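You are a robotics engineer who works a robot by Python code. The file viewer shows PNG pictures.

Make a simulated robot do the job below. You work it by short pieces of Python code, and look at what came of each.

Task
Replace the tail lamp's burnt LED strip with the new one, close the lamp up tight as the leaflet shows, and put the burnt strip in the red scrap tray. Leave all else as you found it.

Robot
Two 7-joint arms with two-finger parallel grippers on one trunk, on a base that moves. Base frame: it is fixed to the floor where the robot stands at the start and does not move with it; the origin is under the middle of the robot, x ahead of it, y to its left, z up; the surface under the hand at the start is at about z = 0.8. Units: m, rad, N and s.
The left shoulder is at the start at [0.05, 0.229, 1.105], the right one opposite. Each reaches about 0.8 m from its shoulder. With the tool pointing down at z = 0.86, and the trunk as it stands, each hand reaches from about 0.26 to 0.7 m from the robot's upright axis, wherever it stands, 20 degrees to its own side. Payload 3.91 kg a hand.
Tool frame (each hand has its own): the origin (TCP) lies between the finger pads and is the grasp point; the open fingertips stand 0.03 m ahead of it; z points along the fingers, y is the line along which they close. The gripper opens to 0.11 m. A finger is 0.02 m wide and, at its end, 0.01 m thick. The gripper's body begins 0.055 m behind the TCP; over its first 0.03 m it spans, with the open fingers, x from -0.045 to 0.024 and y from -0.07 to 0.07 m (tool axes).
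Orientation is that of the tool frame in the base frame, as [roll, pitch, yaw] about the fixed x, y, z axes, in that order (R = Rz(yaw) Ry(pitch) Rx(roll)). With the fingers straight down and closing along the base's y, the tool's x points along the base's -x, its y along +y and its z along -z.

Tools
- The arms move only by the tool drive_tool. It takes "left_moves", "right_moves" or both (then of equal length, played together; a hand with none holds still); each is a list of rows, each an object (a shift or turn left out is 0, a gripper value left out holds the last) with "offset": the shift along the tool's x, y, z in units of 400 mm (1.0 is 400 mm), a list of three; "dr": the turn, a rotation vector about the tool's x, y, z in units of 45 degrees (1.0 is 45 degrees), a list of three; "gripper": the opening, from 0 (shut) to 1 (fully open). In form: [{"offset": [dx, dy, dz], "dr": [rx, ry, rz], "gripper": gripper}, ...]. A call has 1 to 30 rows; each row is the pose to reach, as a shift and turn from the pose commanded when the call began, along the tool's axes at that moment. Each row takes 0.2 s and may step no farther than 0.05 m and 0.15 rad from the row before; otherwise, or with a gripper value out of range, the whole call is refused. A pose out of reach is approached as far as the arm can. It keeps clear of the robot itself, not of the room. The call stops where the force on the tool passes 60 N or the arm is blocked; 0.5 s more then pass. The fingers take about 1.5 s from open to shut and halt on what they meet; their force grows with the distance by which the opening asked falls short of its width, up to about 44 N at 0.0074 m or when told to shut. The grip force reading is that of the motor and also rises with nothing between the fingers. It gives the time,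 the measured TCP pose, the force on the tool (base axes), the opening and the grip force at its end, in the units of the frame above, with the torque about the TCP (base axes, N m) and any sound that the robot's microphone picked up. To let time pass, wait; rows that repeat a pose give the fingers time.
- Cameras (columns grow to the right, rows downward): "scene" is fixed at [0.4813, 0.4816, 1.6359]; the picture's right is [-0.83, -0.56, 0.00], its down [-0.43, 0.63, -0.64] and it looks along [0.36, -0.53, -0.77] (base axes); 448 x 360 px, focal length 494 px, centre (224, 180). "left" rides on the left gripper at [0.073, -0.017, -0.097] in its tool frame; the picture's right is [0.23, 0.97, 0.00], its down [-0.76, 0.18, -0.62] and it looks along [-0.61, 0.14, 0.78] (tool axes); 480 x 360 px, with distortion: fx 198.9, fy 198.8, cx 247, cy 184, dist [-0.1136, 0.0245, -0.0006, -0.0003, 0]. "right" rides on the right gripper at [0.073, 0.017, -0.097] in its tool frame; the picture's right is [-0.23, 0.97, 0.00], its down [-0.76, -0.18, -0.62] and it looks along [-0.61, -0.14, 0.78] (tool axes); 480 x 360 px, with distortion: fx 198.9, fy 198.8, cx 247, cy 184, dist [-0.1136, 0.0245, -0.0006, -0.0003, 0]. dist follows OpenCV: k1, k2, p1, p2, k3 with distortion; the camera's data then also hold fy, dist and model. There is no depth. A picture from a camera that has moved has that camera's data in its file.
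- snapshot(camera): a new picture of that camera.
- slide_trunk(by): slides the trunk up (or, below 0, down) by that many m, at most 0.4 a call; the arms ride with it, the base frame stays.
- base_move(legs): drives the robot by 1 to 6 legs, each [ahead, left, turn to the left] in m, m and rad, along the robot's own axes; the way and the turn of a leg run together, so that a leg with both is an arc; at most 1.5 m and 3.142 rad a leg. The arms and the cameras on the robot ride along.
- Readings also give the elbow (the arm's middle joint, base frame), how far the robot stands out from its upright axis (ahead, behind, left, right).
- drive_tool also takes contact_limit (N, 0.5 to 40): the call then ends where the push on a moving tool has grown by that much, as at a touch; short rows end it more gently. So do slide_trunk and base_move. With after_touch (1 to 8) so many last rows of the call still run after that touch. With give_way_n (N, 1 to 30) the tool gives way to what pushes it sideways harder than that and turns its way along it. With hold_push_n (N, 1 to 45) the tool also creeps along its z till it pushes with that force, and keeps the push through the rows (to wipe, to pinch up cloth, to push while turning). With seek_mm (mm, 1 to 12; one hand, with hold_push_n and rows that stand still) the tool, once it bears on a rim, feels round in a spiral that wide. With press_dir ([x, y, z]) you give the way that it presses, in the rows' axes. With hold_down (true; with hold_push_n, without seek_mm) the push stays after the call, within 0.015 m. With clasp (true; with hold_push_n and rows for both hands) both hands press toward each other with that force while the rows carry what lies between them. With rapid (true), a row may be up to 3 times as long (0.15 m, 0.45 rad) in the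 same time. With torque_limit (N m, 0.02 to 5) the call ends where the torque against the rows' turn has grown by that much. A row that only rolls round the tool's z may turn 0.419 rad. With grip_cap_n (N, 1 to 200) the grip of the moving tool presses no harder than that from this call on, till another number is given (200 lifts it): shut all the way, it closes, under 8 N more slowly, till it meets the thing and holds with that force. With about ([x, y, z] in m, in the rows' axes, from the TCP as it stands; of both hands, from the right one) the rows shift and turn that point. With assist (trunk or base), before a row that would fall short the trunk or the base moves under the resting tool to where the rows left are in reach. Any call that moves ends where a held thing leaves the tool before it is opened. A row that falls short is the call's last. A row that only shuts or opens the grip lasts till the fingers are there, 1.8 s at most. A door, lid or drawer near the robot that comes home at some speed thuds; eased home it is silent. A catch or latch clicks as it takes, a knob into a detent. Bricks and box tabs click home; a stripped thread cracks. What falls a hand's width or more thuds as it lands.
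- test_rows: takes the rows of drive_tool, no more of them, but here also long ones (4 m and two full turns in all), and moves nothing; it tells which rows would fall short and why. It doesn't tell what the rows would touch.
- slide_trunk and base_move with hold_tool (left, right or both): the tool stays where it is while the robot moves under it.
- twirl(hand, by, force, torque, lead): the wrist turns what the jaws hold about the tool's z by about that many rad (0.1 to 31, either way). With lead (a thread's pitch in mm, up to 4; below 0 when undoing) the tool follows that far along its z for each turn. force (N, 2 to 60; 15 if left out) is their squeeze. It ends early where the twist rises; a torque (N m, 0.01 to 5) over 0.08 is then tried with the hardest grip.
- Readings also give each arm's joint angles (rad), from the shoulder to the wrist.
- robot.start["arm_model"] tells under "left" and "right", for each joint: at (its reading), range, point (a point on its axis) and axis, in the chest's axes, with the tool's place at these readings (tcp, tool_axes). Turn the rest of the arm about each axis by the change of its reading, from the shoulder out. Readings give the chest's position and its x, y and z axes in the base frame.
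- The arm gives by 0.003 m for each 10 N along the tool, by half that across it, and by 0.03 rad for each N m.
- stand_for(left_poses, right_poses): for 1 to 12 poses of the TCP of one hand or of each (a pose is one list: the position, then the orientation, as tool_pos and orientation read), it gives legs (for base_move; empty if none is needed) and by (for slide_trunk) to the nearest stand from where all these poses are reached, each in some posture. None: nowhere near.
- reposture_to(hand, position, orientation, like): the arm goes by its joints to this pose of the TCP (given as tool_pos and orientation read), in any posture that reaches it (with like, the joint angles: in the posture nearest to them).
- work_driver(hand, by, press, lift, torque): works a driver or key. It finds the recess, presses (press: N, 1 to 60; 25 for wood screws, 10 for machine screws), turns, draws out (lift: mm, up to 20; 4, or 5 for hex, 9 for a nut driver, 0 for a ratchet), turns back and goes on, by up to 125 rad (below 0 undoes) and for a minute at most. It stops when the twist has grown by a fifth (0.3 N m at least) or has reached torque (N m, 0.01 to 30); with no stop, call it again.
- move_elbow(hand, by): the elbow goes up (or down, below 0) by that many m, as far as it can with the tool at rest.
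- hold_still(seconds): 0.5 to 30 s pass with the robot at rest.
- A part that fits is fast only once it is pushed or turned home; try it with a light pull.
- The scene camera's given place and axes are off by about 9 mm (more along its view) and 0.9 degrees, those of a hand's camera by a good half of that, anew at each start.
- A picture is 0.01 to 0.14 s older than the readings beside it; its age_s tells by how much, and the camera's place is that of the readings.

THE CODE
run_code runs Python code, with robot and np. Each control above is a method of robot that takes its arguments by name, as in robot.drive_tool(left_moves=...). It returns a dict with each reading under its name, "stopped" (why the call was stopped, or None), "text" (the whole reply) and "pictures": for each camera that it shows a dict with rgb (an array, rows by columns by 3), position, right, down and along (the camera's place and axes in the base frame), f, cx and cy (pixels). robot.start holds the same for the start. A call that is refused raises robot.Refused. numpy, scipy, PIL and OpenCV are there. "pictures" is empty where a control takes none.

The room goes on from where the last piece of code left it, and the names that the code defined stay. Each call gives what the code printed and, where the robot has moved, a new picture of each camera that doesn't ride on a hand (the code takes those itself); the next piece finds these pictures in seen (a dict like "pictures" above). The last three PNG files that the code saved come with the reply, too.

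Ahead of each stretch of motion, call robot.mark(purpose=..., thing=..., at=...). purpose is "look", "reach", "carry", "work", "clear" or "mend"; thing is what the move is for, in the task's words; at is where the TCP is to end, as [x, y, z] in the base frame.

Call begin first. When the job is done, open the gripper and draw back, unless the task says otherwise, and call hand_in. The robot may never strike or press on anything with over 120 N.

Request:
begin()

```text
The code runs in /workdir/runs/start0.
t: 0.0
left_tool_pos: [0.4121, 0.0629, 0.9824]
left_orientation: [3.141, 0.0, -3.141]
left_ft_force: [0.0, -0.4, 0.1]
left_wrist_torque: [0.02, 0.01, 0.02]
left_width: 0.1102
left_grasp_force: 0.1
left_joint angles: [1.656, 0.466, -1.456, 1.831, -1.456, 1.698, -1.766]
left_elbow: [0.3356, 0.3531, 1.1323]
right_tool_pos: [0.3933, -0.2773, 1.0378]
right_orientation: [-3.141, 0.0, -3.142]
right_ft_force: [-0.1, -0.2, 0.0]
right_wrist_torque: [0.02, 0.0, -0.03]
right_width: 0.1099
right_grasp_force: 0.1
right_joint angles: [-0.433, 2.314, 0.541, 1.983, -0.955, 1.309, -2.452]
right_elbow: [0.1569, -0.452, 1.2929]
trunk travel left (down, up): [-0.325, 0.178]
robot x, y, heading: [-0.0006, -0.0011, 0.003]
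stands out: [0.457, 0.295, 0.408, 0.525]
chest position: [0.0012, -0.0009, 1.1049]
chest axes: [[1.0, 0.0, 0.0], [0.0, 1.0, 0.0], [0.0, 0.0, 1.0]]
at 0 s; pictures: scene
```

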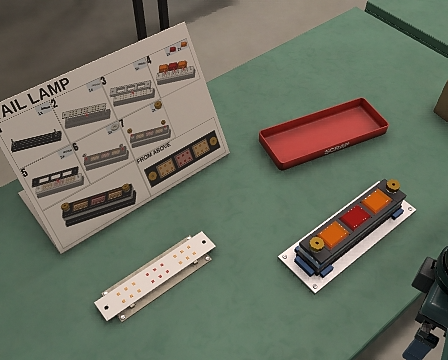

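```python
import cv2, json
from PIL import Image
print(robot.start.keys())
def show(p, name, scale=2, crop=None):
    im = p['rgb'] if isinstance(p, dict) else p
    if crop is not None:
        x0,y0,x1,y1 = crop
        im = im[y0:y1, x0:x1]
    im = cv2.resize(im, None, fx=scale, fy=scale, interpolation=cv2.INTER_CUBIC)
    Image.fromarray(im).save(name)
s = robot.snapshot(camera='scene')
print(s.keys())
S0 = s['pictures']['scene']
print({k:v for k,v in S0.items() if k!='rgb'})
L0 = robot.snapshot(camera='left')['pictures']['left']
R0 = robot.snapshot(camera='right')['pictures']['right']
print({k:v for k,v in L0.items() if k!='rgb'})
print({k:v for k,v in R0.items() if k!='rgb'})
show(S0,'s0.png',3)
show(L0,'l0.png',2.5)
show(R0,'r0.png',2.5)
print(robot.start['arm_model'])
```

```text
dict_keys(['stopped', 'text', 't', 'left_tool_pos', 'left_orientation', 'left_ft_force', 'left_wrist_torque', 'left_width', 'left_grasp_force', 'left_joint angles', 'left_elbow', 'right_tool_pos', 'right_orientation', 'right_ft_force', 'right_wrist_torque', 'right_width', 'right_grasp_force', 'right_joint angles', 'right_elbow', 'trunk travel left (down, up)', 'robot x, y, heading', 'stands out', 'chest position', 'chest axes', 'pictures', 'arm_model'])
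dict_keys(['stopped', 'text', 'taken', 'pictures'])
{'position': array([0.4813, 0.4816, 1.6359]), 'right': array([-0.8289, -0.5594,  0.    ]), 'down': array([-0.4279,  0.6341, -0.644 ]), 'along': array([ 0.3603, -0.5338, -0.765 ]), 'f': 494.5, 'cx': 224.0, 'cy': 180.0, 'age_s': 0.115}
{'position': array([0.3389, 0.047 , 1.0807]), 'right': array([-0.2271,  0.9739, -0.    ]), 'down': array([0.762 , 0.1777, 0.6227]), 'along': array([ 0.6065,  0.1414, -0.7824]), 'f': 198.9, 'cx': 247.0, 'cy': 184.0, 'fy': 198.8, 'dist': array([-0.1136,  0.0245, -0.0006, -0.0003,  0.    ]), 'model': 'radial', 'age_s': 0.124}
{'position': array([ 0.3207, -0.2588,  1.137 ]), 'right': array([2.277e-01, 9.737e-01, 9.000e-04]), 'down': array([ 0.7619, -0.1787,  0.6226]), 'along': array([ 0.6063, -0.1412, -0.7826]), 'f': 198.9, 'cx': 247.0, 'cy': 184.0, 'fy': 198.8, 'dist': array([-0.1136,  0.0245, -0.0006, -0.0003,  0.    ]), 'model': 'radial', 'age_s': 0.137}
{'left': {'at': [1.65702, 0.46653, -1.45595, 1.82998, -1.45595, 1.69908, -1.76592], 'range': [[-1.15192, 2.96706], [-0.40143, 2.56563], [-2.56563, 2.56563], [0.03491, 2.51327], [-2.86234, 2.86234], [-2.00713, 2.00713], [-3.00197, 3.00197]], 'point': [[0.05, 0.1646, 0.0], [0.05, 0.229, 0.0], [0.1327, 0.2708, 0.0072], [0.3345, 0.3507, 0.0269], [0.3725, 0.2615, 0.0414], [0.4118, 0.063, 0.0675], [0.4118, 0.063, 0.0125]], 'axis': [[0.0, -1.0, 0.0], [-0.0861, 0.0, 0.9963], [-0.8898, -0.4499, -0.0769], [0.1369, -0.1024, -0.9853], [-0.1927, 0.9729, -0.1279], [0.9809, 0.1943, -0.0001], [0.0001, 0.0, 1.0]], 'slides': [False, False, False, False, False, False, False], 'tcp': [0.4118, 0.063, -0.1225], 'tool_axes': [[-1.0, -0.0004, 0.0001], [-0.0004, 1.0, 0.0], [-0.0001, 0.0, -1.0]]}, 'right': {'at': [-0.43214, 2.31466, 0.54123, 1.98252, -0.95504, 1.30812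, -2.45254], 'range': [[-1.15192, 2.96706], [-0.40143, 2.56563], [-2.56563, 2.56563], [0.03491, 2.51327], [-2.86234, 2.86234], [-2.00713, 2.00713], [-3.00197, 3.00197]], 'point': [[0.05, -0.1646, 0.0], [0.05, -0.229, 0.0], [0.0764, -0.2974, 0.0572], [0.1566, -0.4502, 0.1903], [0.2409, -0.4019, 0.1766], [0.3929, -0.2766, 0.1236], [0.3929, -0.2766, 0.0686]], 'axis': [[0.0, -1.0, 0.0], [-0.9081, 0.0, 0.4188], [0.2835, -0.7359, 0.6149], [-0.2037, 0.5803, 0.7885], [0.7453, 0.6141, -0.2595], [-0.6358, 0.7718, 0.0002], [0.0, 0.0003, -1.0]], 'slides': [False, False, False, False, False, False, False], 'tcp': [0.3929, -0.2766, -0.0664], 'tool_axes': [[-1.0, 0.0, 0.0], [0.0, 1.0, 0.0003], [0.0, 0.0003, -1.0]]}}
at 0 s; pictures: s0.png, l0.png, r0.png
```

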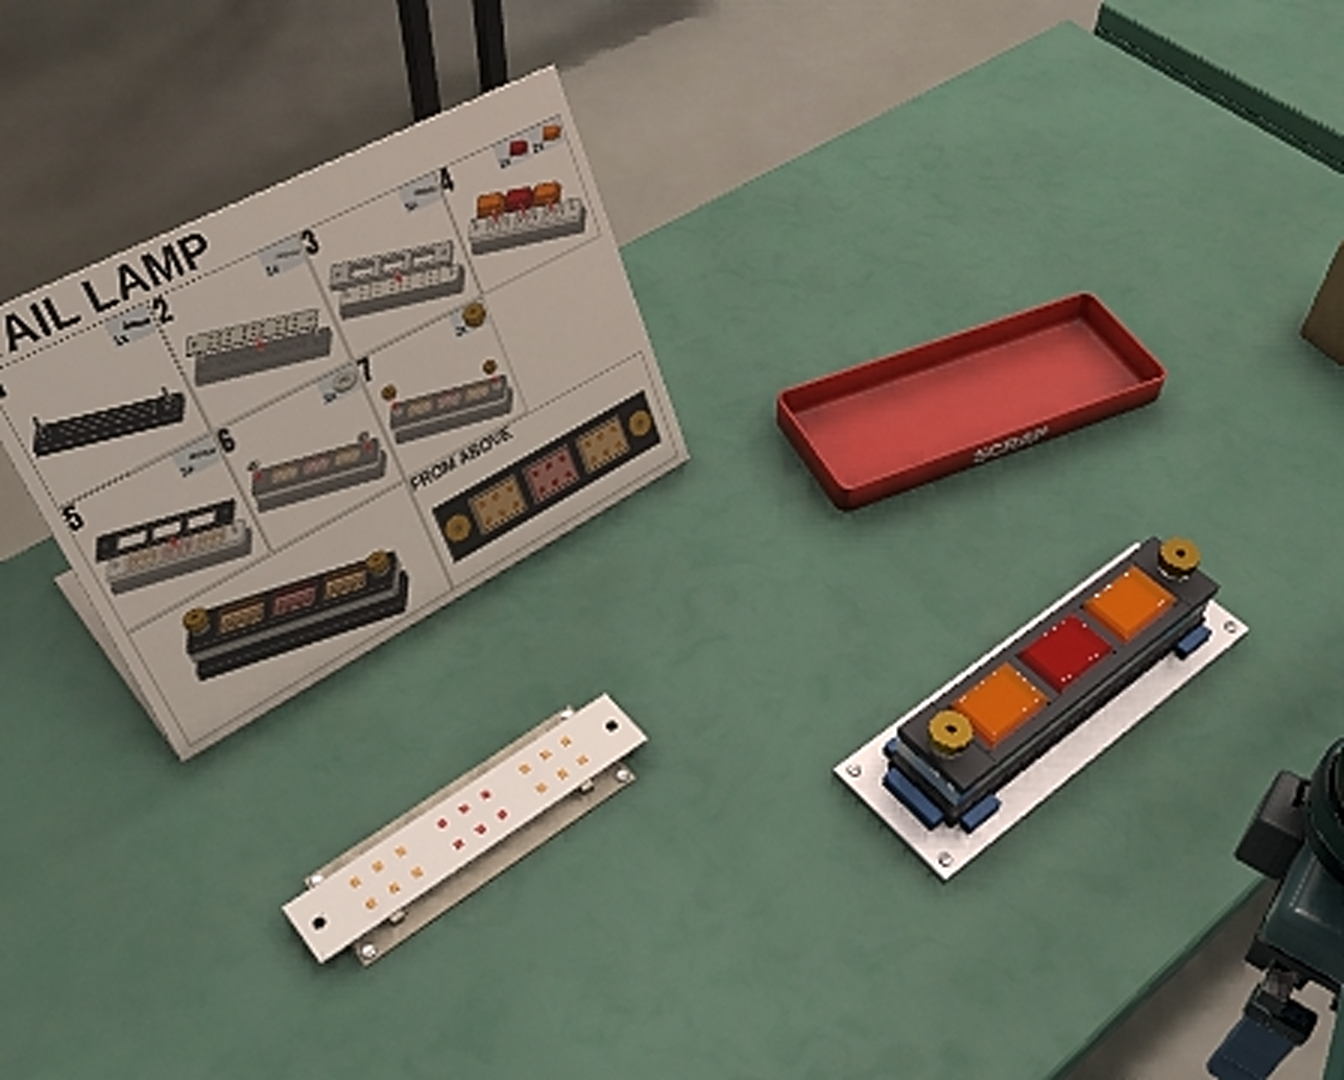

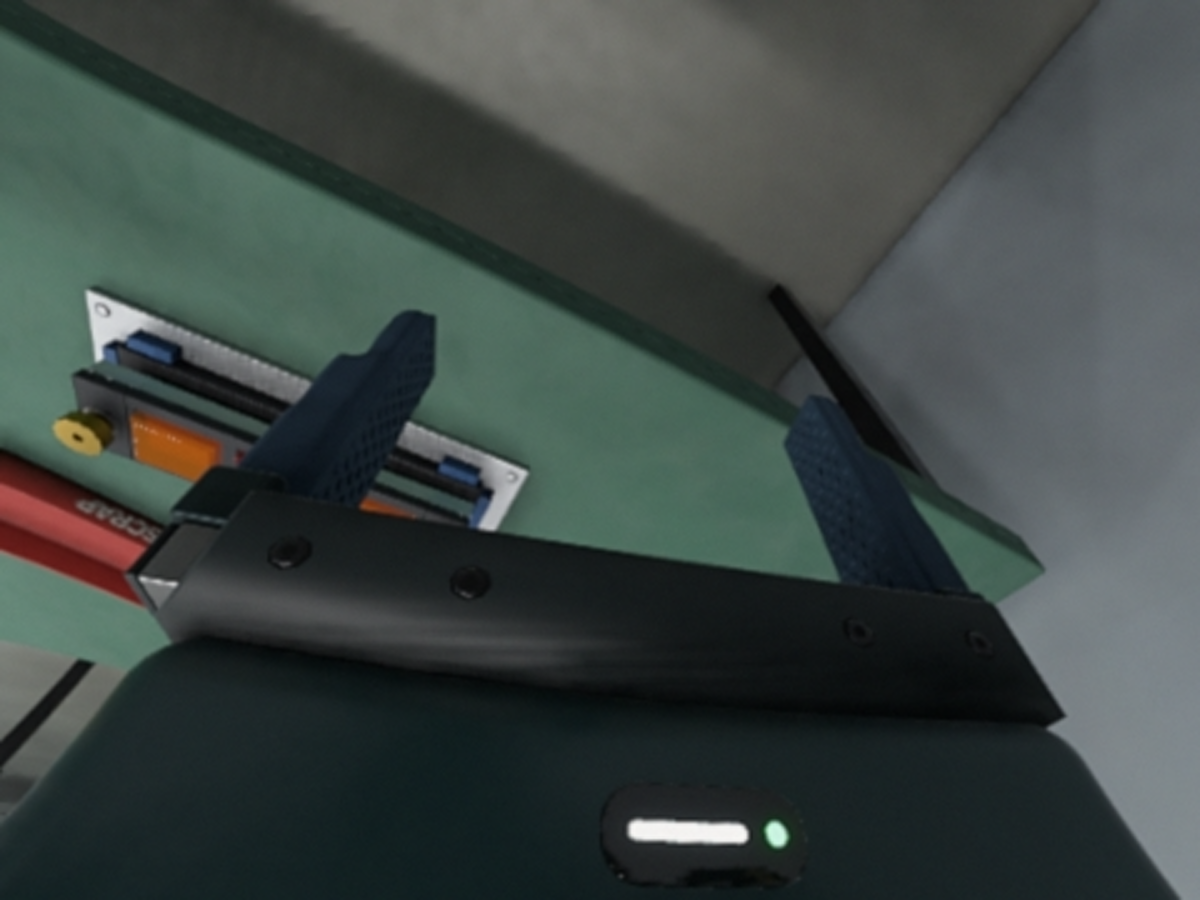

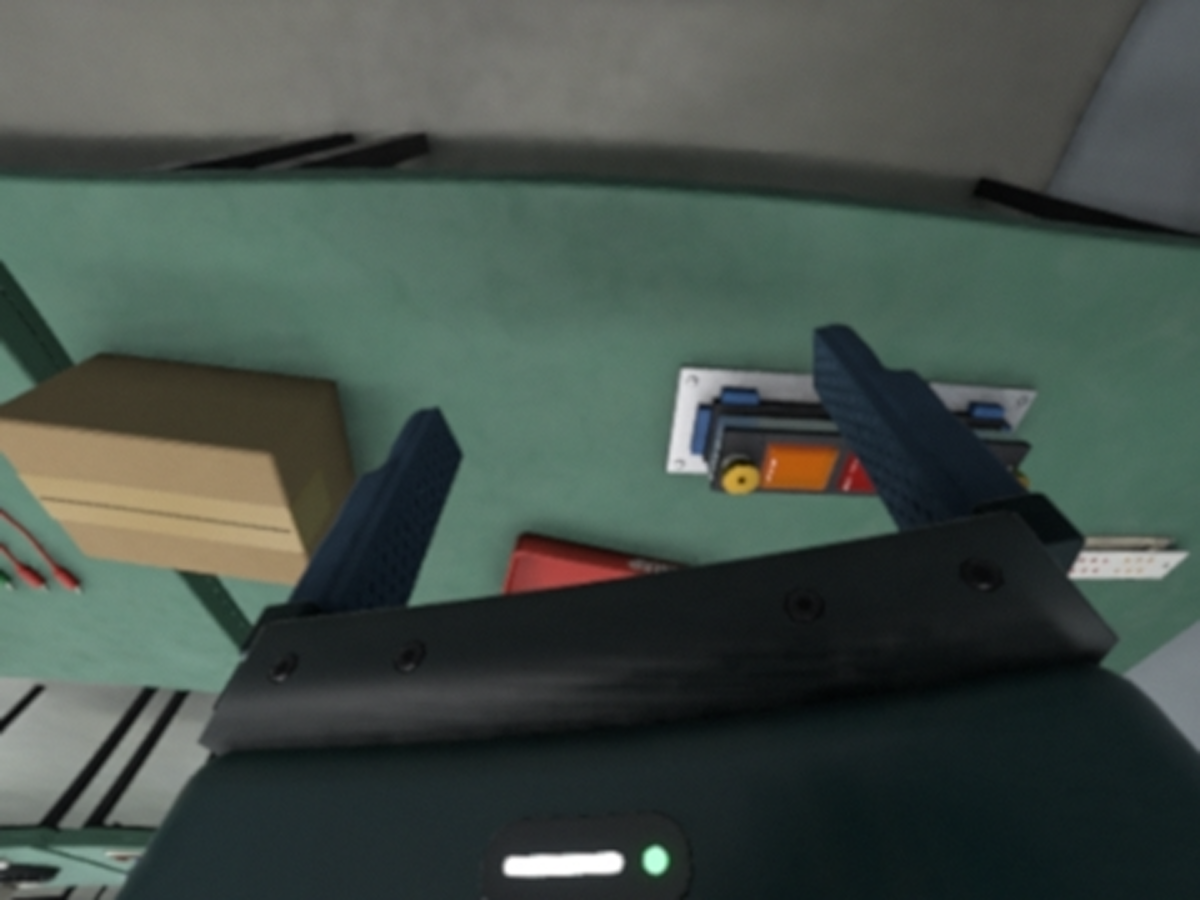

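```python
ims=[robot.snapshot(camera='scene')['pictures']['scene']['rgb'].astype(float) for i in range(6)]
print([np.abs(i-ims[0]).mean() for i in ims])
Sav=np.mean(ims,0).astype(np.uint8)
show(Sav,'a.png',6,(0,10,235,260))
show(Sav,'b.png',8,(270,165,425,300))
show(Sav,'c.png',8,(85,220,225,330))
```

```text
[np.float64(0.0), np.float64(0.8011780753968254), np.float64(0.8002604166666667), np.float64(0.802209408068783), np.float64(0.8004381613756614), np.float64(0.7997003141534391)]
at 0 s; pictures: a.png, b.png, c.png
```

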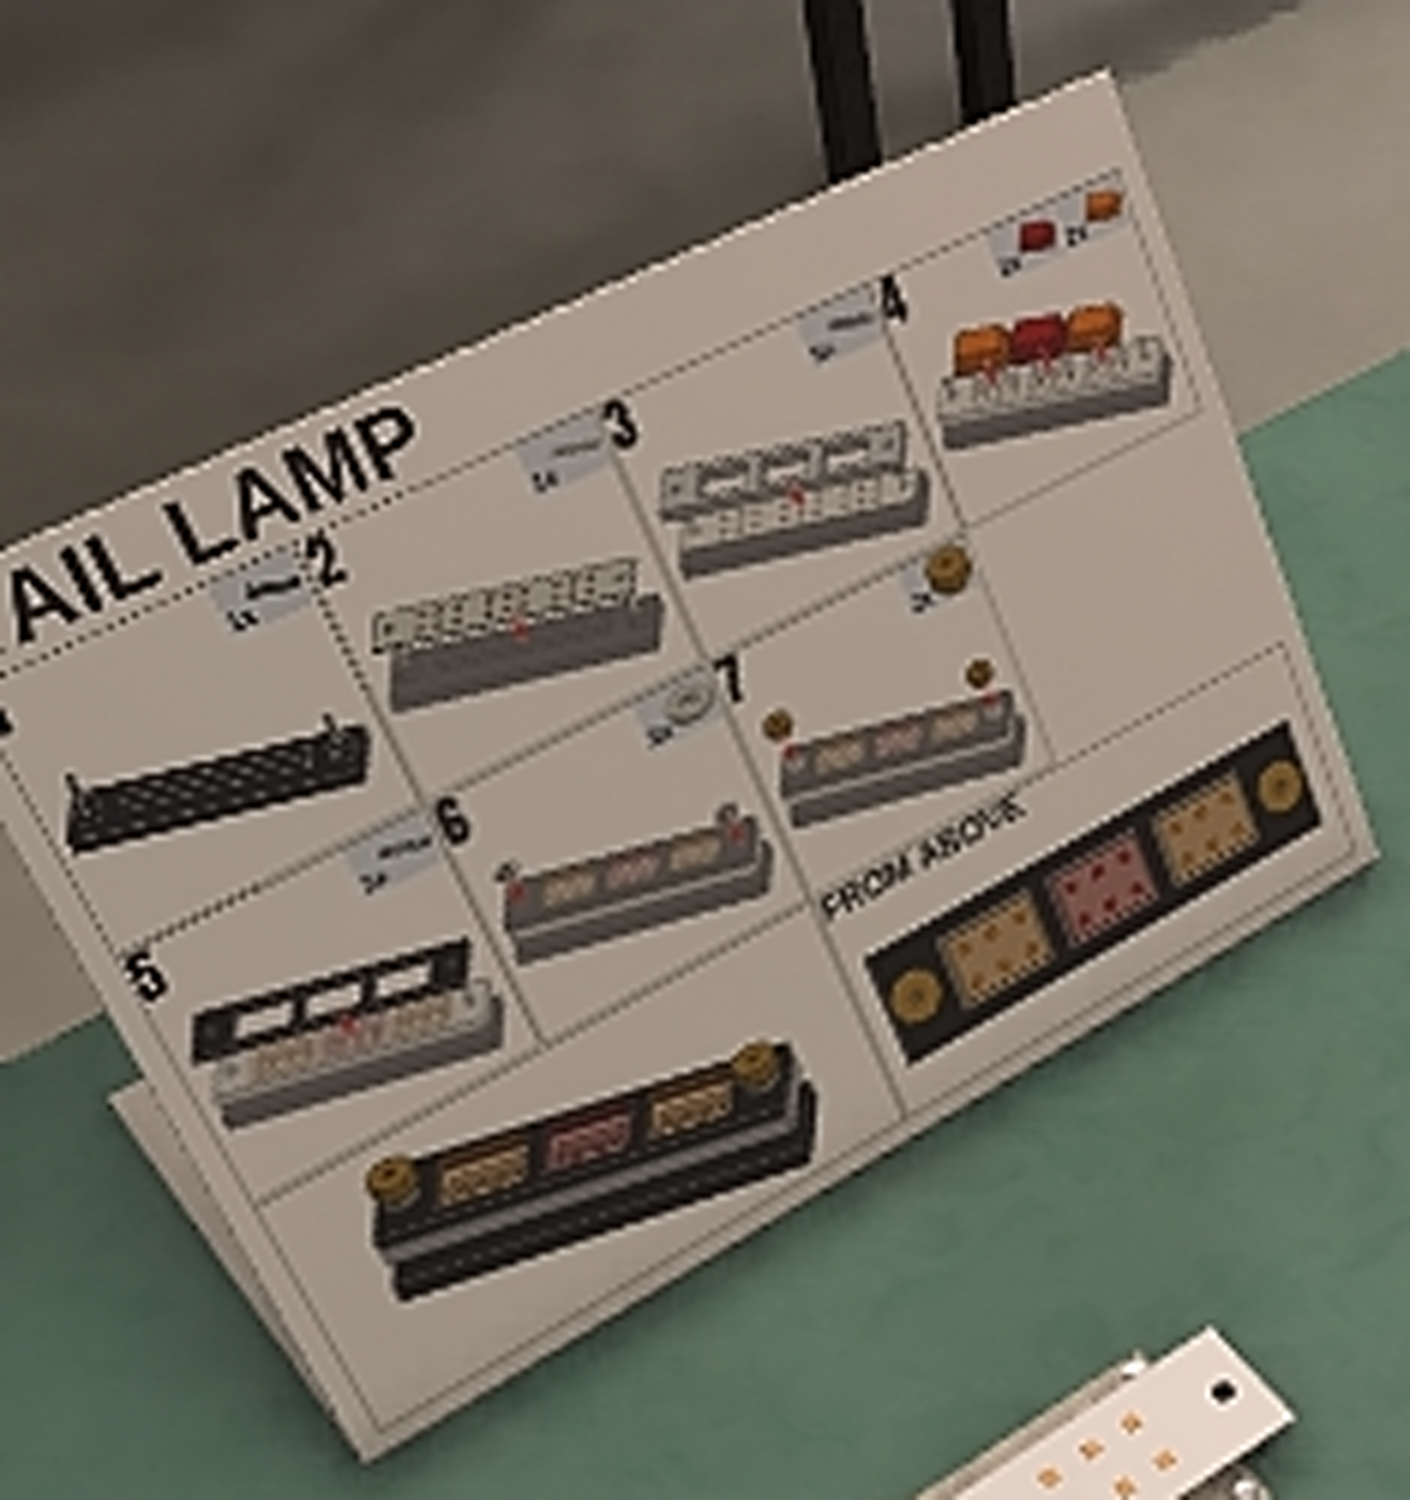

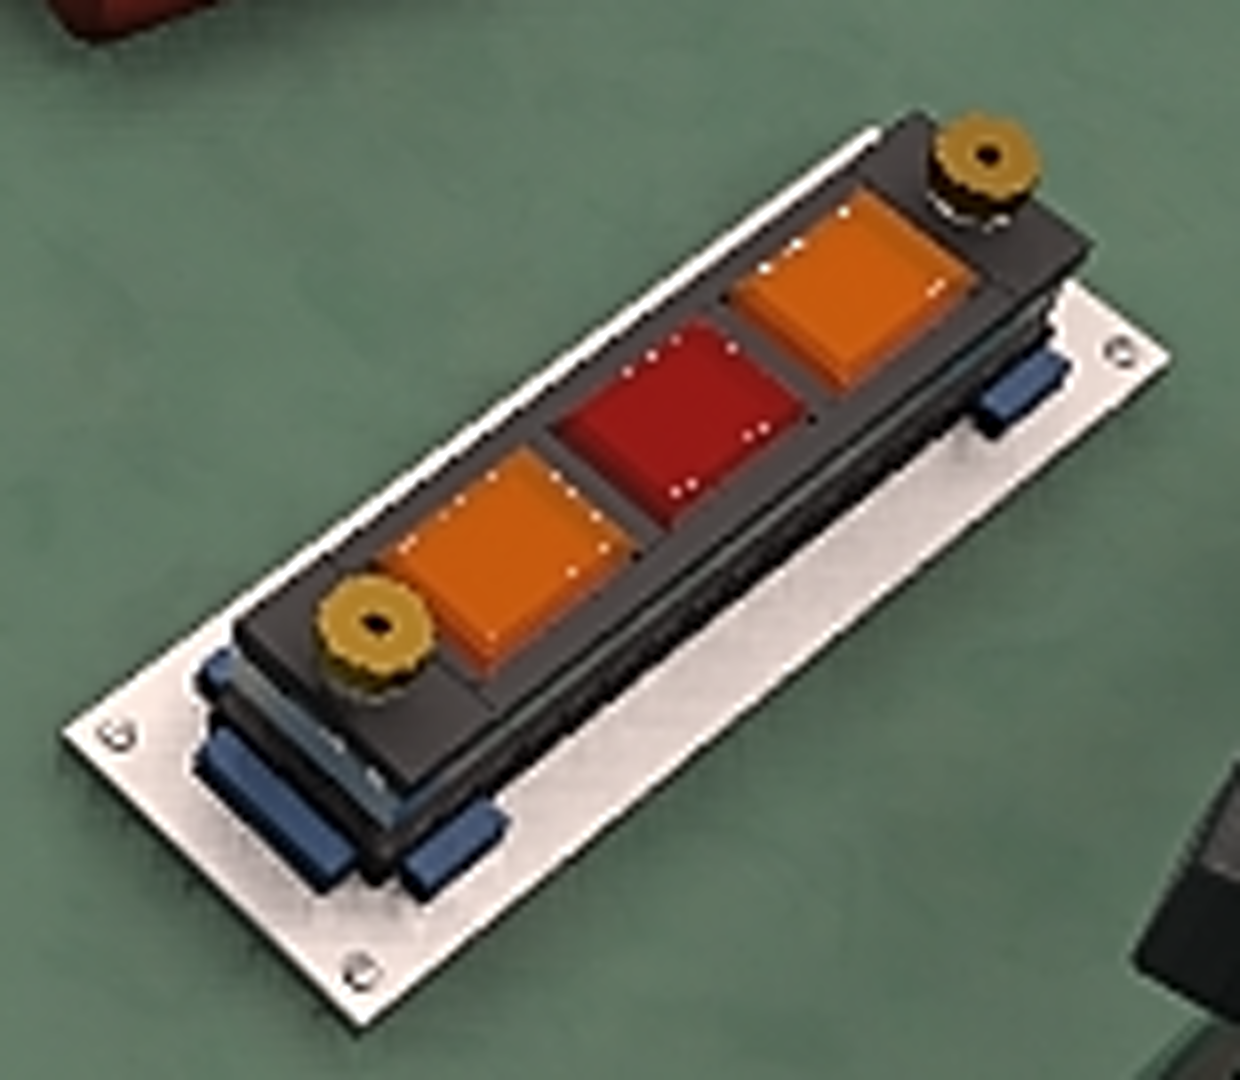

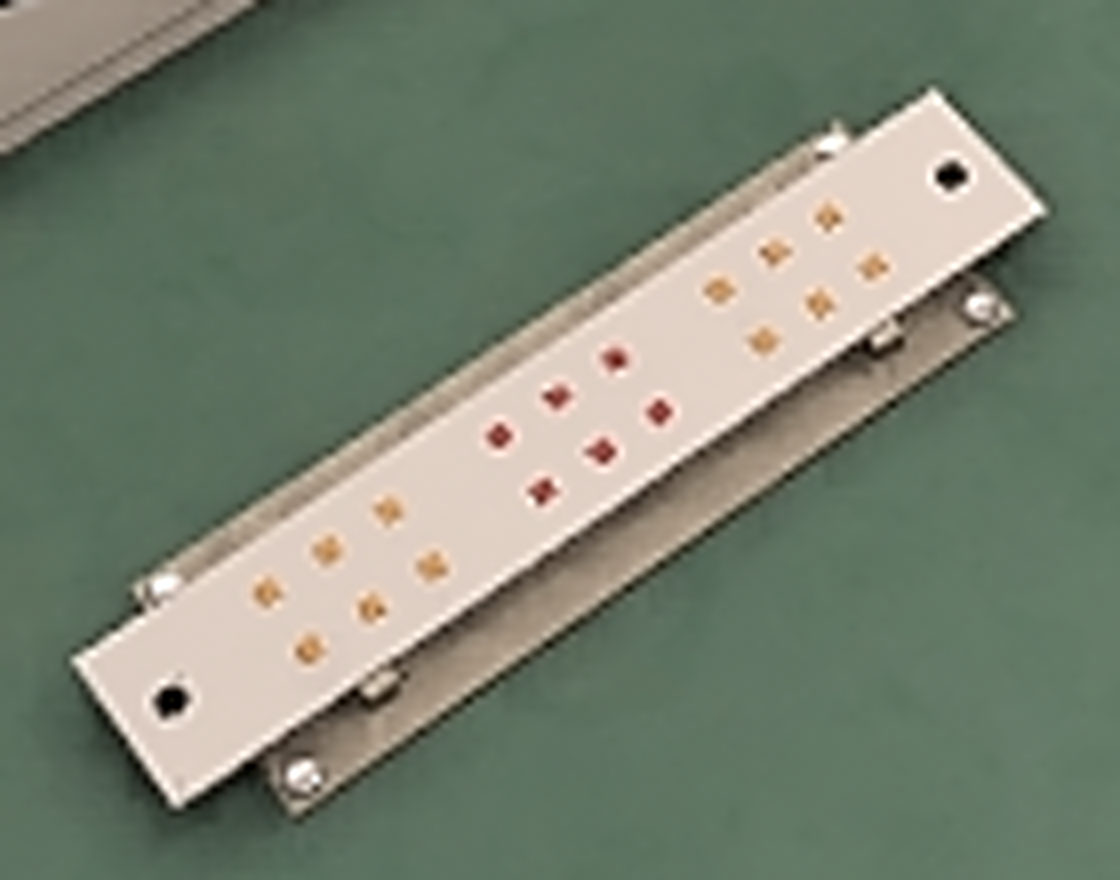

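```python
from scipy.spatial.transform import Rotation as Rot
def ray(p,u,v):
    if 'dist' in p:
        K=np.array([[p['f'],0,p['cx']],[0,p['fy'],p['cy']],[0,0,1]])
        x,y=cv2.undistortPointsIter(np.array([[[u,v]]],float),K,np.array(p['dist']),None,None,(3,100,1e-10))[0,0]
    else:
        x=(u-p['cx'])/p['f']; y=(v-p['cy'])/p['f']
    d=np.array(p['right'])*x+np.array(p['down'])*y+np.array(p['along'])
    return np.array(p['position']), d/np.linalg.norm(d)
def onz(p,u,v,z):
    o,d=ray(p,u,v); return o+d*(z-o[2])/d[2]
def proj(p,X):
    X=np.atleast_2d(X)-np.array(p['position'])
    c=np.stack([X@np.array(p['right']),X@np.array(p['down']),X@np.array(p['along'])],1)
    x=c[:,0]/c[:,2]; y=c[:,1]/c[:,2]
    if 'dist' in p:
        k1,k2,p1,p2,k3=p['dist']; r2=x*x+y*y; f=1+k1*r2+k2*r2*r2
        x,y=x*f+2*p1*x*y+p2*(r2+2*x*x), y*f+p1*(r2+2*y*y)+2*p2*x*y
        return np.stack([p['f']*x+p['cx'],p['fy']*y+p['cy']],1)
    return np.stack([p['f']*x+p['cx'],p['f']*y+p['cy']],1)
def tri(obs):
    A=np.zeros((3,3));b=np.zeros(3);rs=[]
    for p,u,v in obs:
        o,d=ray(p,u,v);M=np.eye(3)-np.outer(d,d);A+=M;b+=M@o;rs.append((o,M))
    X=np.linalg.solve(A,b)
    return X,[round(np.linalg.norm(M@(X-o)),4) for o,M in rs]
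np.set_printoptions(precision=4,suppress=True)
def zc(x,y,s,x0=0,y0=0): return ((x+0.5)/s-0.5+x0,(y+0.5)/s-0.5+y0)
b=lambda x,y: zc(x,y,8,270,165)
c=lambda x,y: zc(x,y,8,85,220)
h=lambda x,y: zc(x,y,2.5)
print('nut R',tri([(S0,*b(988,155)),(L0,*h(77,438)),(R0,*h(741,481))]))
print('nut R (hands)',tri([(L0,*h(77,438)),(R0,*h(741,481))]))
print('plate near right',tri([(S0,*b(1170,357)),(L0,*h(87,289)),(R0,*h(682,367))]))
print('plate near left',tri([(S0,*b(360,1025)),(L0,*h(529,469)),(R0,*h(1037,390))]))
print('plate near right',tri([(L0,*h(87,289)),(R0,*h(682,367))]))
print('plate near left',tri([(L0,*h(529,469)),(R0,*h(1037,390))]))
for n,q in dict(pl1=b(1170,357),pl2=b(360,1025),pl3=b(62,733)).items(): print(n,onz(S0,*q,0.803))
for n,q in dict(nR=b(988,155),nL=b(377,624)).items(): print(n,onz(S0,*q,0.86))
for n,q in dict(h1=c(951,175),h2=c(171,700),c1=c(934,88),c2=c(1047,210),c3=c(177,808),c4=c(72,660)).items(): print(n,onz(S0,*q,0.82))
for n,q in dict(t1=(778,398),t2=(1088,293),t3=(1166,372),t4=(845,490)).items(): print(n,onz(S0,*zc(*q,3),0.82))
for n,q in dict(l1=(185,760),l2=(690,458),e1=(1030,1078),e2=(1265,875),e3=(1068,20),e4=(625,245),e5=(0,560)).items(): print(n,onz(S0,*zc(*q,3),0.8))
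show(L0,'a.png',6,(0,100,220,260))
show(R0,'b.png',7,(255,130,425,215))
```

```text
nut R (array([ 0.5554, -0.2262,  0.8764]), [np.float64(0.0024), np.float64(0.0037), np.float64(0.0032)])
nut R (hands) (array([ 0.5587, -0.2266,  0.8734]), [np.float64(0.0028), np.float64(0.0028)])
plate near right (array([ 0.4966, -0.2517,  0.8081]), [np.float64(0.0021), np.float64(0.0032), np.float64(0.003)])
plate near left (array([0.5815, 0.0346, 0.8037]), [np.float64(0.0019), np.float64(0.0045), np.float64(0.0031)])
plate near right (array([ 0.4988, -0.2521,  0.8049]), [np.float64(0.0026), np.float64(0.0026)])
plate near left (array([0.5822, 0.0359, 0.8019]), [np.float64(0.0037), np.float64(0.0037)])
pl1 [ 0.4953 -0.2583  0.803 ]
pl2 [0.5827 0.0324 0.803 ]
pl3 [0.6789 0.0032 0.803 ]
nR [ 0.5554 -0.2438  0.86  ]
nL [ 0.6195 -0.0303  0.86  ]
h1 [0.8111 0.0647 0.82  ]
h2 [0.8744 0.2735 0.82  ]
c1 [0.8295 0.0463 0.82  ]
c2 [0.786  0.0599 0.82  ]
c3 [0.8559 0.2915 0.82  ]
c4 [0.8993 0.2787 0.82  ]
t1 [ 0.8793 -0.2549  0.82  ]
t2 [ 0.7295 -0.5068  0.82  ]
t3 [ 0.6389 -0.4526  0.82  ]
t4 [ 0.7876 -0.1999  0.82  ]
l1 [1.0351 0.2326 0.8   ]
l2 [ 0.911  -0.1785  0.8   ]
e1 [0.4863 0.114  0.8   ]
e2 [ 0.4199 -0.0827  0.8   ]
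e3 [ 0.931 -0.923  0.8  ]
e4 [ 1.1018 -0.3618  0.8   ]
e5 [1.2714 0.1877 0.8   ]
at 0 s; pictures: a.png, b.png
```

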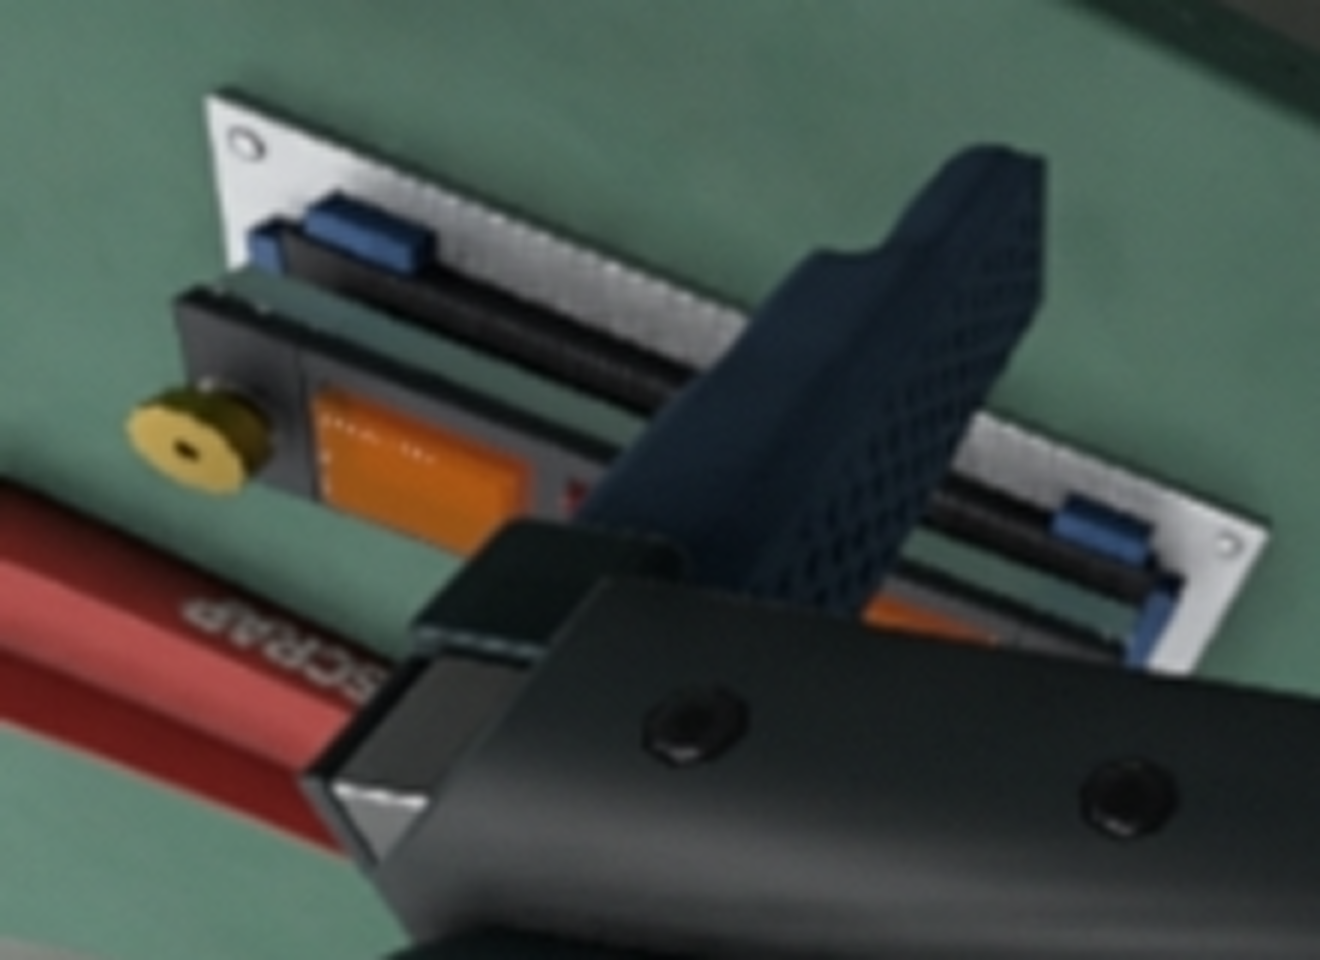

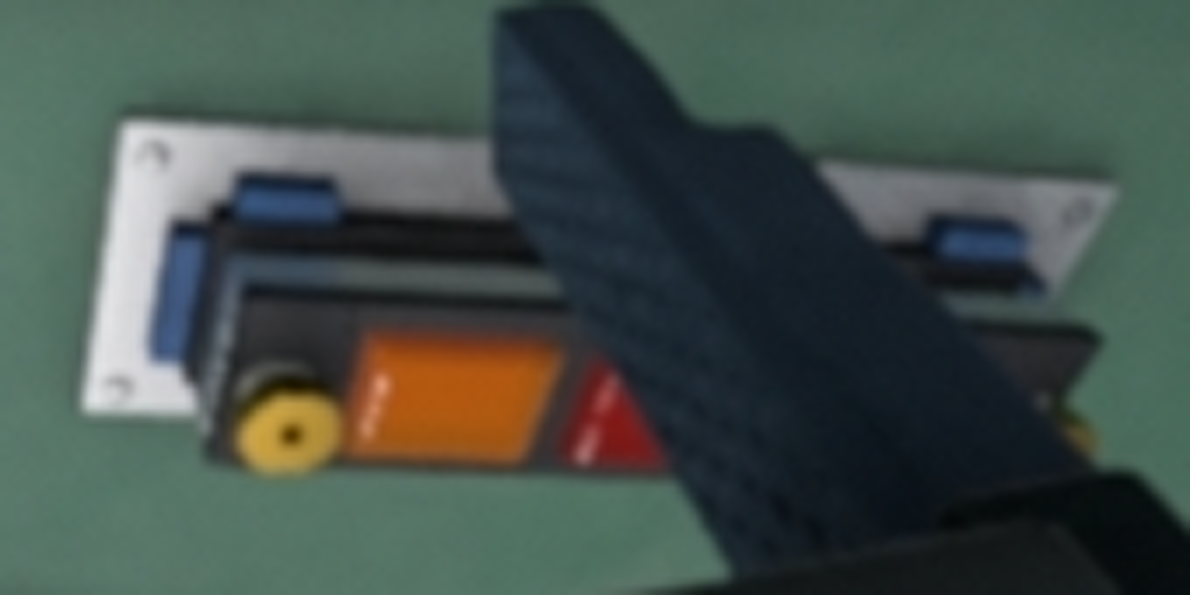

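```python
AM=robot.start['arm_model']
def fk(side,q,chest=np.array([0,0,1.105]),Rc=np.eye(3),links=False):
    m=AM[side]; R=np.eye(3); t=np.zeros(3); pts=[]
    for i in range(7):
        a=np.array(m['axis'][i]);a/=np.linalg.norm(a);p=np.array(m['point'][i])
        pts.append(Rc@(R@p+t)+chest)
        Ri=Rot.from_rotvec(a*(q[i]-m['at'][i])).as_matrix()
        t=R@(p-Ri@p)+t; R=R@Ri
    P=Rc@(R@np.array(m['tcp'])+t)+chest
    Rt=Rc@R@np.array(m['tool_axes']).T
    return (P,Rt,pts) if links else (P,Rt)
print(fk('left',robot.start['left_joint angles'],links=True))
for p in (L0,R0):
    print([onz(p,u,0,0.0)[:2] for u in (0,120,240,360,479)])
    print([onz(p,u,0,0.3)[:2] for u in (0,120,240,360,479)])
print('strip corner',tri([(S0,*c(177,808)),(R0,*h(1187,550))]), tri([(S0,*c(72,660)),(R0,*h(1162,579))]))
print('tray corner',tri([(S0,*zc(1166,372,3)),(R0,*h(520,549))]))
print('table edge R0',[onz(R0,*h(*q),0.8) for q in [(300,180),(600,187),(900,210),(1150,240)]])
print('table edge L0',[onz(L0,*h(*q),0.8) for q in [(0,32),(400,227),(780,420),(1043,570)]])
print('legs',onz(L0,*h(775,290),0),onz(R0,*h(980,185),0),onz(R0,*h(425,145),0),onz(R0,*h(350,140),0))
print('box',[onz(R0,*h(*q),0.8) for q in [(335,380),(105,355),(355,480)]])
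def down(yaw): # tool pointing down; yaw=0 as at start (x back, y left)
    return Rot.from_euler('z',yaw).as_matrix()@np.diag([-1.,1,-1])
def eul(R): return list(Rot.from_matrix(R).as_euler('xyz'))
th=np.radians(-16.5)
print(robot.stand_for(left_poses=[[0.843,0.165,0.85]+eul(down(th-np.pi/2)),[0.587,-0.12,0.86]+eul(down(th-np.pi/2))],right_poses=[[0.755,-0.345,0.84]+eul(down(np.radians(-31)+np.pi/2)),[0.587,-0.12,0.86]+eul(down(th+np.pi/2))]))
```

```text
(array([0.4114, 0.0626, 0.9821]), array([[-1.    ,  0.0012, -0.0008],
       [ 0.0012,  1.    , -0.0008],
       [ 0.0008, -0.0008, -1.    ]]), [array([0.05  , 0.1646, 1.105 ]), array([0.05 , 0.229, 1.105]), array([0.1327, 0.2708, 1.1121]), array([0.3346, 0.3505, 1.1316]), array([0.3725, 0.2613, 1.1461]), array([0.4115, 0.0627, 1.1721]), array([0.4115, 0.0627, 1.1171])])
[array([ 0.4362, -1.0174]), array([ 0.3177, -0.5174]), array([ 0.2172, -0.0115]), array([0.0862, 0.4854]), array([-0.0359,  0.9867])]
[array([ 0.4092, -0.7219]), array([ 0.3236, -0.3607]), array([0.251 , 0.0048]), array([0.1563, 0.3637]), array([0.0681, 0.7259])]
[array([-0.0831, -1.3061]), array([ 0.0378, -0.78  ]), array([ 0.1786, -0.2563]), array([0.2865, 0.2736]), array([0.405, 0.804])]
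[array([ 0.0234, -1.0298]), array([ 0.1125, -0.6425]), array([ 0.2161, -0.257 ]), array([0.2955, 0.1331]), array([0.3827, 0.5236])]
strip corner (array([0.8575, 0.291 , 0.8098]), [np.float64(0.0033), np.float64(0.0033)]) (array([0.8998, 0.2787, 0.8153]), [np.float64(0.0019), np.float64(0.0019)])
tray corner (array([ 0.6331, -0.4245,  0.8402]), [np.float64(0.0035), np.float64(0.0035)])
table edge R0 [array([ 0.3154, -0.4636,  0.8   ]), array([ 0.3691, -0.2814,  0.8   ]), array([ 0.4214, -0.0946,  0.8   ]), array([0.4741, 0.091 , 0.8   ])]
table edge L0 [array([ 0.3756, -0.2369,  0.8   ]), array([ 0.4254, -0.0545,  0.8   ]), array([0.4965, 0.1976, 0.8   ]), array([0.5954, 0.5326, 0.8   ])]
legs [0.6247 0.4717 0.    ] [0.6386 0.4717 0.    ] [ 0.318  -0.6584  0.    ] [ 0.2662 -0.8048  0.    ]
box [array([ 0.4507, -0.5199,  0.8   ]), array([ 0.3789, -0.7027,  0.8   ]), array([ 0.5485, -0.5614,  0.8   ])]
{'stopped': None, 'text': 'legs: [[0.3, 0.0, 0.0], [0.0, 0.0, -0.262]]\nby: 0.0', 'legs': [[0.3, 0.0, 0.0], [0.0, 0.0, -0.262]], 'by': 0.0, 'pictures': {}}
at 0 s; pictures: scene
```

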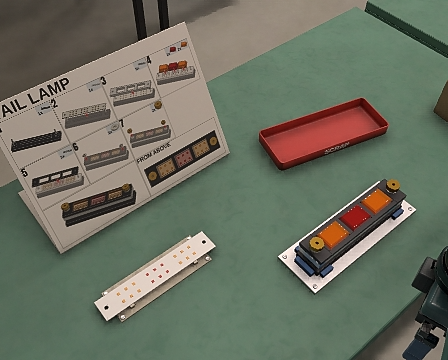

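```python
from scipy.optimize import least_squares
def ik(side,P,Rt,q0,chest,Rc,w=0.002):
    lo,hi=np.array(AM[side]['range']).T
    q0=np.clip(q0,lo+0.03,hi-0.03)
    def f(q):
        p,R=fk(side,q,chest,Rc)
        return np.r_[p-P,0.2*Rot.from_matrix(R@Rt.T).as_rotvec(),w*(q-q0)]
    r=least_squares(f,q0,bounds=(lo+0.02,hi-0.02))
    return r.x,np.linalg.norm(r.fun[:6])
TH=np.radians(-16)
RT=Rot.from_euler('z',TH).as_matrix()
def T2B(a,l,z): return RT@np.array([a,l,z])
def B2T(P): return RT.T@np.array(P)
trayc=np.mean([onz(S0,*zc(*q,3),0.835) for q in [(778,398),(1088,293),(1166,372),(845,490)]],0)
print('tray',trayc,B2T(trayc),[B2T(onz(S0,*zc(*q,3),0.835)) for q in [(778,398),(1088,293),(1166,372),(845,490)]])
print('strip',B2T([0.843,0.168,0.82]),'lamp',B2T([0.587,-0.12,0.86]))
qL=np.array(robot.start['left_joint angles']);qR=np.array(robot.start['right_joint angles'])
for a in (0.17,0.2,0.22,0.24):
  for l in (0.06,):
    ch=T2B(a,l,1.105)
    print('a',a,'l',l)
    for nm,side,P,yaw,q7 in [('strip','left',[0.843,0.168,0.85],74,-1.5),('lampL','left',[0.587,-0.12,0.86],74,-0.5),('tray','right',[trayc[0],trayc[1],0.84],-121,-1.5),('lampR','right',[0.587,-0.12,0.86],-106,-0.5)]:
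        q0=(qL if side=='left' else qR).copy(); q0[6]=q7
        q,e=ik(side,np.array(P),down(np.radians(yaw)),q0,ch,RT)
        print('  ',nm,round(e,4),q.round(2))
```

```text
tray [ 0.7537 -0.3382  0.835 ] [ 0.8177 -0.1173  0.835 ] [array([0.9047, 0.0083, 0.835 ]), array([ 0.8315, -0.2699,  0.835 ]), array([ 0.7314, -0.2433,  0.835 ]), array([0.8033, 0.0355, 0.835 ])]
strip [0.764  0.3939 0.82  ] lamp [0.5973 0.0464 0.86  ]
a 0.17 l 0.06
   strip 0.0 [ 1.45  0.67 -1.57  0.97 -1.61  1.46 -1.26]
   lampL 0.0 [ 1.46  0.22 -1.61  1.61 -1.68  1.51 -0.18]
   tray 0.1162 [-1.13  2.55  0.73  1.49 -1.14  0.74 -0.68]
   lampR 0.0997 [-1.13  2.55  0.97  2.06 -1.42  0.82 -0.25]
a 0.2 l 0.06
   strip 0.0 [ 1.44  0.78 -1.57  1.18 -1.62  1.46 -1.17]
   lampL 0.0 [ 1.45  0.24 -1.61  1.73 -1.7   1.52 -0.08]
   tray 0.0977 [-1.13  2.55  0.73  1.53 -1.15  0.77 -0.64]
   lampR 0.0932 [-1.13  2.55  0.98  2.12 -1.44  0.84 -0.18]
a 0.22 l 0.06
   strip 0.0 [ 1.44  0.85 -1.57  1.3  -1.63  1.45 -1.11]
   lampL 0.0 [ 1.44  0.25 -1.61  1.8  -1.71  1.53 -0.02]
   tray 0.0857 [-1.13  2.55  0.73  1.56 -1.16  0.79 -0.61]
   lampR 0.0897 [-1.13  2.55  0.98  2.17 -1.46  0.84 -0.13]
a 0.24 l 0.06
   strip 0.0 [ 1.43  0.91 -1.57  1.41 -1.64  1.45 -1.06]
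   lampL 0.0 [ 1.44  0.25 -1.61  1.87 -1.72  1.54  0.05]
   tray 0.0742 [-1.13  2.55  0.74  1.59 -1.18  0.81 -0.58]
   lampR 0.087 [-1.13  2.55  0.99  2.21 -1.48  0.85 -0.08]
at 0 s; pictures: none, as the robot has not moved
```

```python
ch0=np.array([0,0,1.105])
qn,e=ik('right',np.array([0.40,-0.17,1.02]),down(0),np.array([1.6,0.5,-1.5,1.8,-1.5,1.6,-2.0]),ch0,np.eye(3))
print(qn,e)
for s_ in np.linspace(0,1,9):
    P,R,pts=fk('right',qR+(qn-qR)*s_,links=True); print(P,R[:,2],pts[3])
for a in (0.18,0.2,0.22):
    ch=T2B(a,0.05,1.105)
    for nm,side,P,yaw,q7 in [('strip','left',[0.843,0.168,0.85],74,-1.5),('tray','right',[trayc[0],trayc[1],0.84],-121,-1.5),('lampR','right',[0.587,-0.12,0.86],-106,-0.5)]:
        q0=qL.copy(); q0[6]=q7
        q,e=ik(side,np.array(P),down(np.radians(yaw)),q0,ch,RT)
        print(a,'  ',nm,round(e,4),q.round(2))
o,d=ray(R0,*h(272,452)); 
g=onz(R0,*h(335,380),0.8); t=np.dot(g[:2]-o[:2],d[:2])/np.dot(d[:2],d[:2]); print('box top',o+t*d)
```

```text
[ 1.7364  0.7964 -1.4192  1.9718 -1.3552  1.7716 -1.9356] 7.595342371250526e-06
[ 0.3925 -0.2767  1.0381] [-0.002   0.0002 -1.    ] [ 0.1567 -0.4503  1.2951]
[ 0.3769 -0.3488  1.0513] [ 0.0585  0.059  -0.9965] [ 0.0959 -0.4897  1.2676]
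[ 0.3585 -0.3873  1.0397] [ 0.091   0.1657 -0.982 ] [ 0.0576 -0.5184  1.2177]
[ 0.352  -0.3901  1.0148] [ 0.094   0.2909 -0.9521] [ 0.0496 -0.535   1.1586]
[ 0.36   -0.3617  0.9922] [ 0.0606  0.3949 -0.9167] [ 0.0724 -0.5388  1.1053]
[ 0.3754 -0.3125  0.9825] [-0.0026  0.4373 -0.8993] [ 0.1195 -0.5299  1.0717]
[ 0.3888 -0.2559  0.9869] [-0.0638  0.3884 -0.9193] [ 0.179  -0.509   1.0667]
[ 0.3962 -0.205   1.0008] [-0.0751  0.238  -0.9683] [ 0.2362 -0.4774  1.093 ]
[ 0.4  -0.17  1.02] [-0. -0. -1.] [ 0.2772 -0.4369  1.146 ]
0.18    strip 0.0 [ 1.45  0.72 -1.57  1.03 -1.61  1.46 -1.25]
0.18    tray 0.0001 [ 1.45  0.18 -1.58  0.59 -1.61  1.45 -0.9 ]
0.18    lampR 0.0 [ 1.45  0.28 -1.61  1.69 -1.69  1.52 -0.16]
0.2    strip 0.0 [ 1.44  0.79 -1.57  1.17 -1.62  1.46 -1.19]
0.2    tray 0.0 [ 1.44  0.29 -1.58  0.81 -1.63  1.45 -0.78]
0.2    lampR 0.0 [ 1.45  0.29 -1.61  1.77 -1.7   1.52 -0.09]
0.22    strip 0.0 [ 1.44  0.86 -1.57  1.29 -1.63  1.45 -1.14]
0.22    tray 0.0 [ 1.44  0.37 -1.58  0.99 -1.64  1.46 -0.69]
0.22    lampR 0.0 [ 1.44  0.3  -1.61  1.84 -1.71  1.53 -0.03]
box top [ 0.4506 -0.5199  0.8941]
at 0 s; pictures: none, as the robot has not moved
```

```python
def brief(r):
    print('stopped:',r.get('stopped'))
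    print(r['text'])
robot.mark(purpose='reach',thing='thumb nuts of the tail lamp',at=[0.54,-0.26,1.02])
r=robot.reposture_to(hand='right',position=[0.40,-0.16,1.02],orientation=eul(down(0)),like=[float(x) for x in qn])
brief(r)
R1=robot.snapshot(camera='right')['pictures']['right']
r1=r
r=robot.base_move(legs=[[0.195,0.023,float(TH)]])
brief(r)
r2=r
L2=robot.snapshot(camera='left')['pictures']['left']
R2=robot.snapshot(camera='right')['pictures']['right']
show(L2,'l.png',2.5);show(R2,'r.png',2.5)
```

```text
stopped: None
t: 4.6
left_tool_pos: [0.4119, 0.0629, 0.9824]
left_orientation: [3.141, 0.0, -3.141]
left_ft_force: [0.2, -0.4, 0.3]
left_wrist_torque: [0.01, -0.05, 0.01]
left_width: 0.1102
left_grasp_force: 0.1
left_joint angles: [1.653, 0.466, -1.452, 1.831, -1.457, 1.702, -1.766]
left_elbow: [0.3359, 0.353, 1.127]
right_tool_pos: [0.4003, -0.1608, 1.0196]
right_orientation: [-3.139, 0.003, 3.139]
right_ft_force: [0.3, 0.2, -0.7]
right_wrist_torque: [0.0, 0.04, 0.0]
right_width: 0.1099
right_grasp_force: 0.1
right_joint angles: [1.695, 0.761, -1.368, 1.967, -1.375, 1.799, -1.904]
right_elbow: [0.2873, -0.4266, 1.1377]
trunk travel left (down, up): [-0.325, 0.178]
robot x, y, heading: [-0.0006, -0.0011, 0.003]
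stands out: [0.457, 0.295, 0.408, 0.492]
chest position: [0.0011, -0.0009, 1.1049]
chest axes: [[1.0, 0.0, 0.0001], [0.0, 1.0, 0.0], [-0.0001, 0.0, 1.0]]
stopped: None
t: 6.5
left_tool_pos: [0.6089, -0.0567, 0.9827]
left_orientation: [-3.142, -0.001, 2.863]
left_ft_force: [-0.3, -0.3, -0.4]
left_wrist_torque: [-0.04, 0.05, 0.0]
left_width: 0.1102
left_grasp_force: 0.0
left_joint angles: [1.655, 0.466, -1.452, 1.831, -1.457, 1.702, -1.766]
left_elbow: [0.6123, 0.2372, 1.1323]
right_tool_pos: [0.5361, -0.2678, 1.0199]
right_orientation: [3.141, 0.001, 2.861]
right_ft_force: [-0.1, -0.4, -0.5]
right_wrist_torque: [0.01, 0.01, 0.02]
right_width: 0.1099
right_grasp_force: 0.1
right_joint angles: [1.695, 0.763, -1.368, 1.965, -1.375, 1.799, -1.904]
right_elbow: [0.3513, -0.4958, 1.1395]
trunk travel left (down, up): [-0.325, 0.178]
robot x, y, heading: [0.1947, -0.0042, -0.281]
stands out: [0.457, 0.295, 0.408, 0.492]
chest position: [0.1952, -0.0044, 1.1049]
chest axes: [[0.9611, -0.276, -0.0003], [0.276, 0.9611, 0.0], [0.0003, -0.0001, 1.0]]
at 6 s; pictures: scene, l.png, r.png
```

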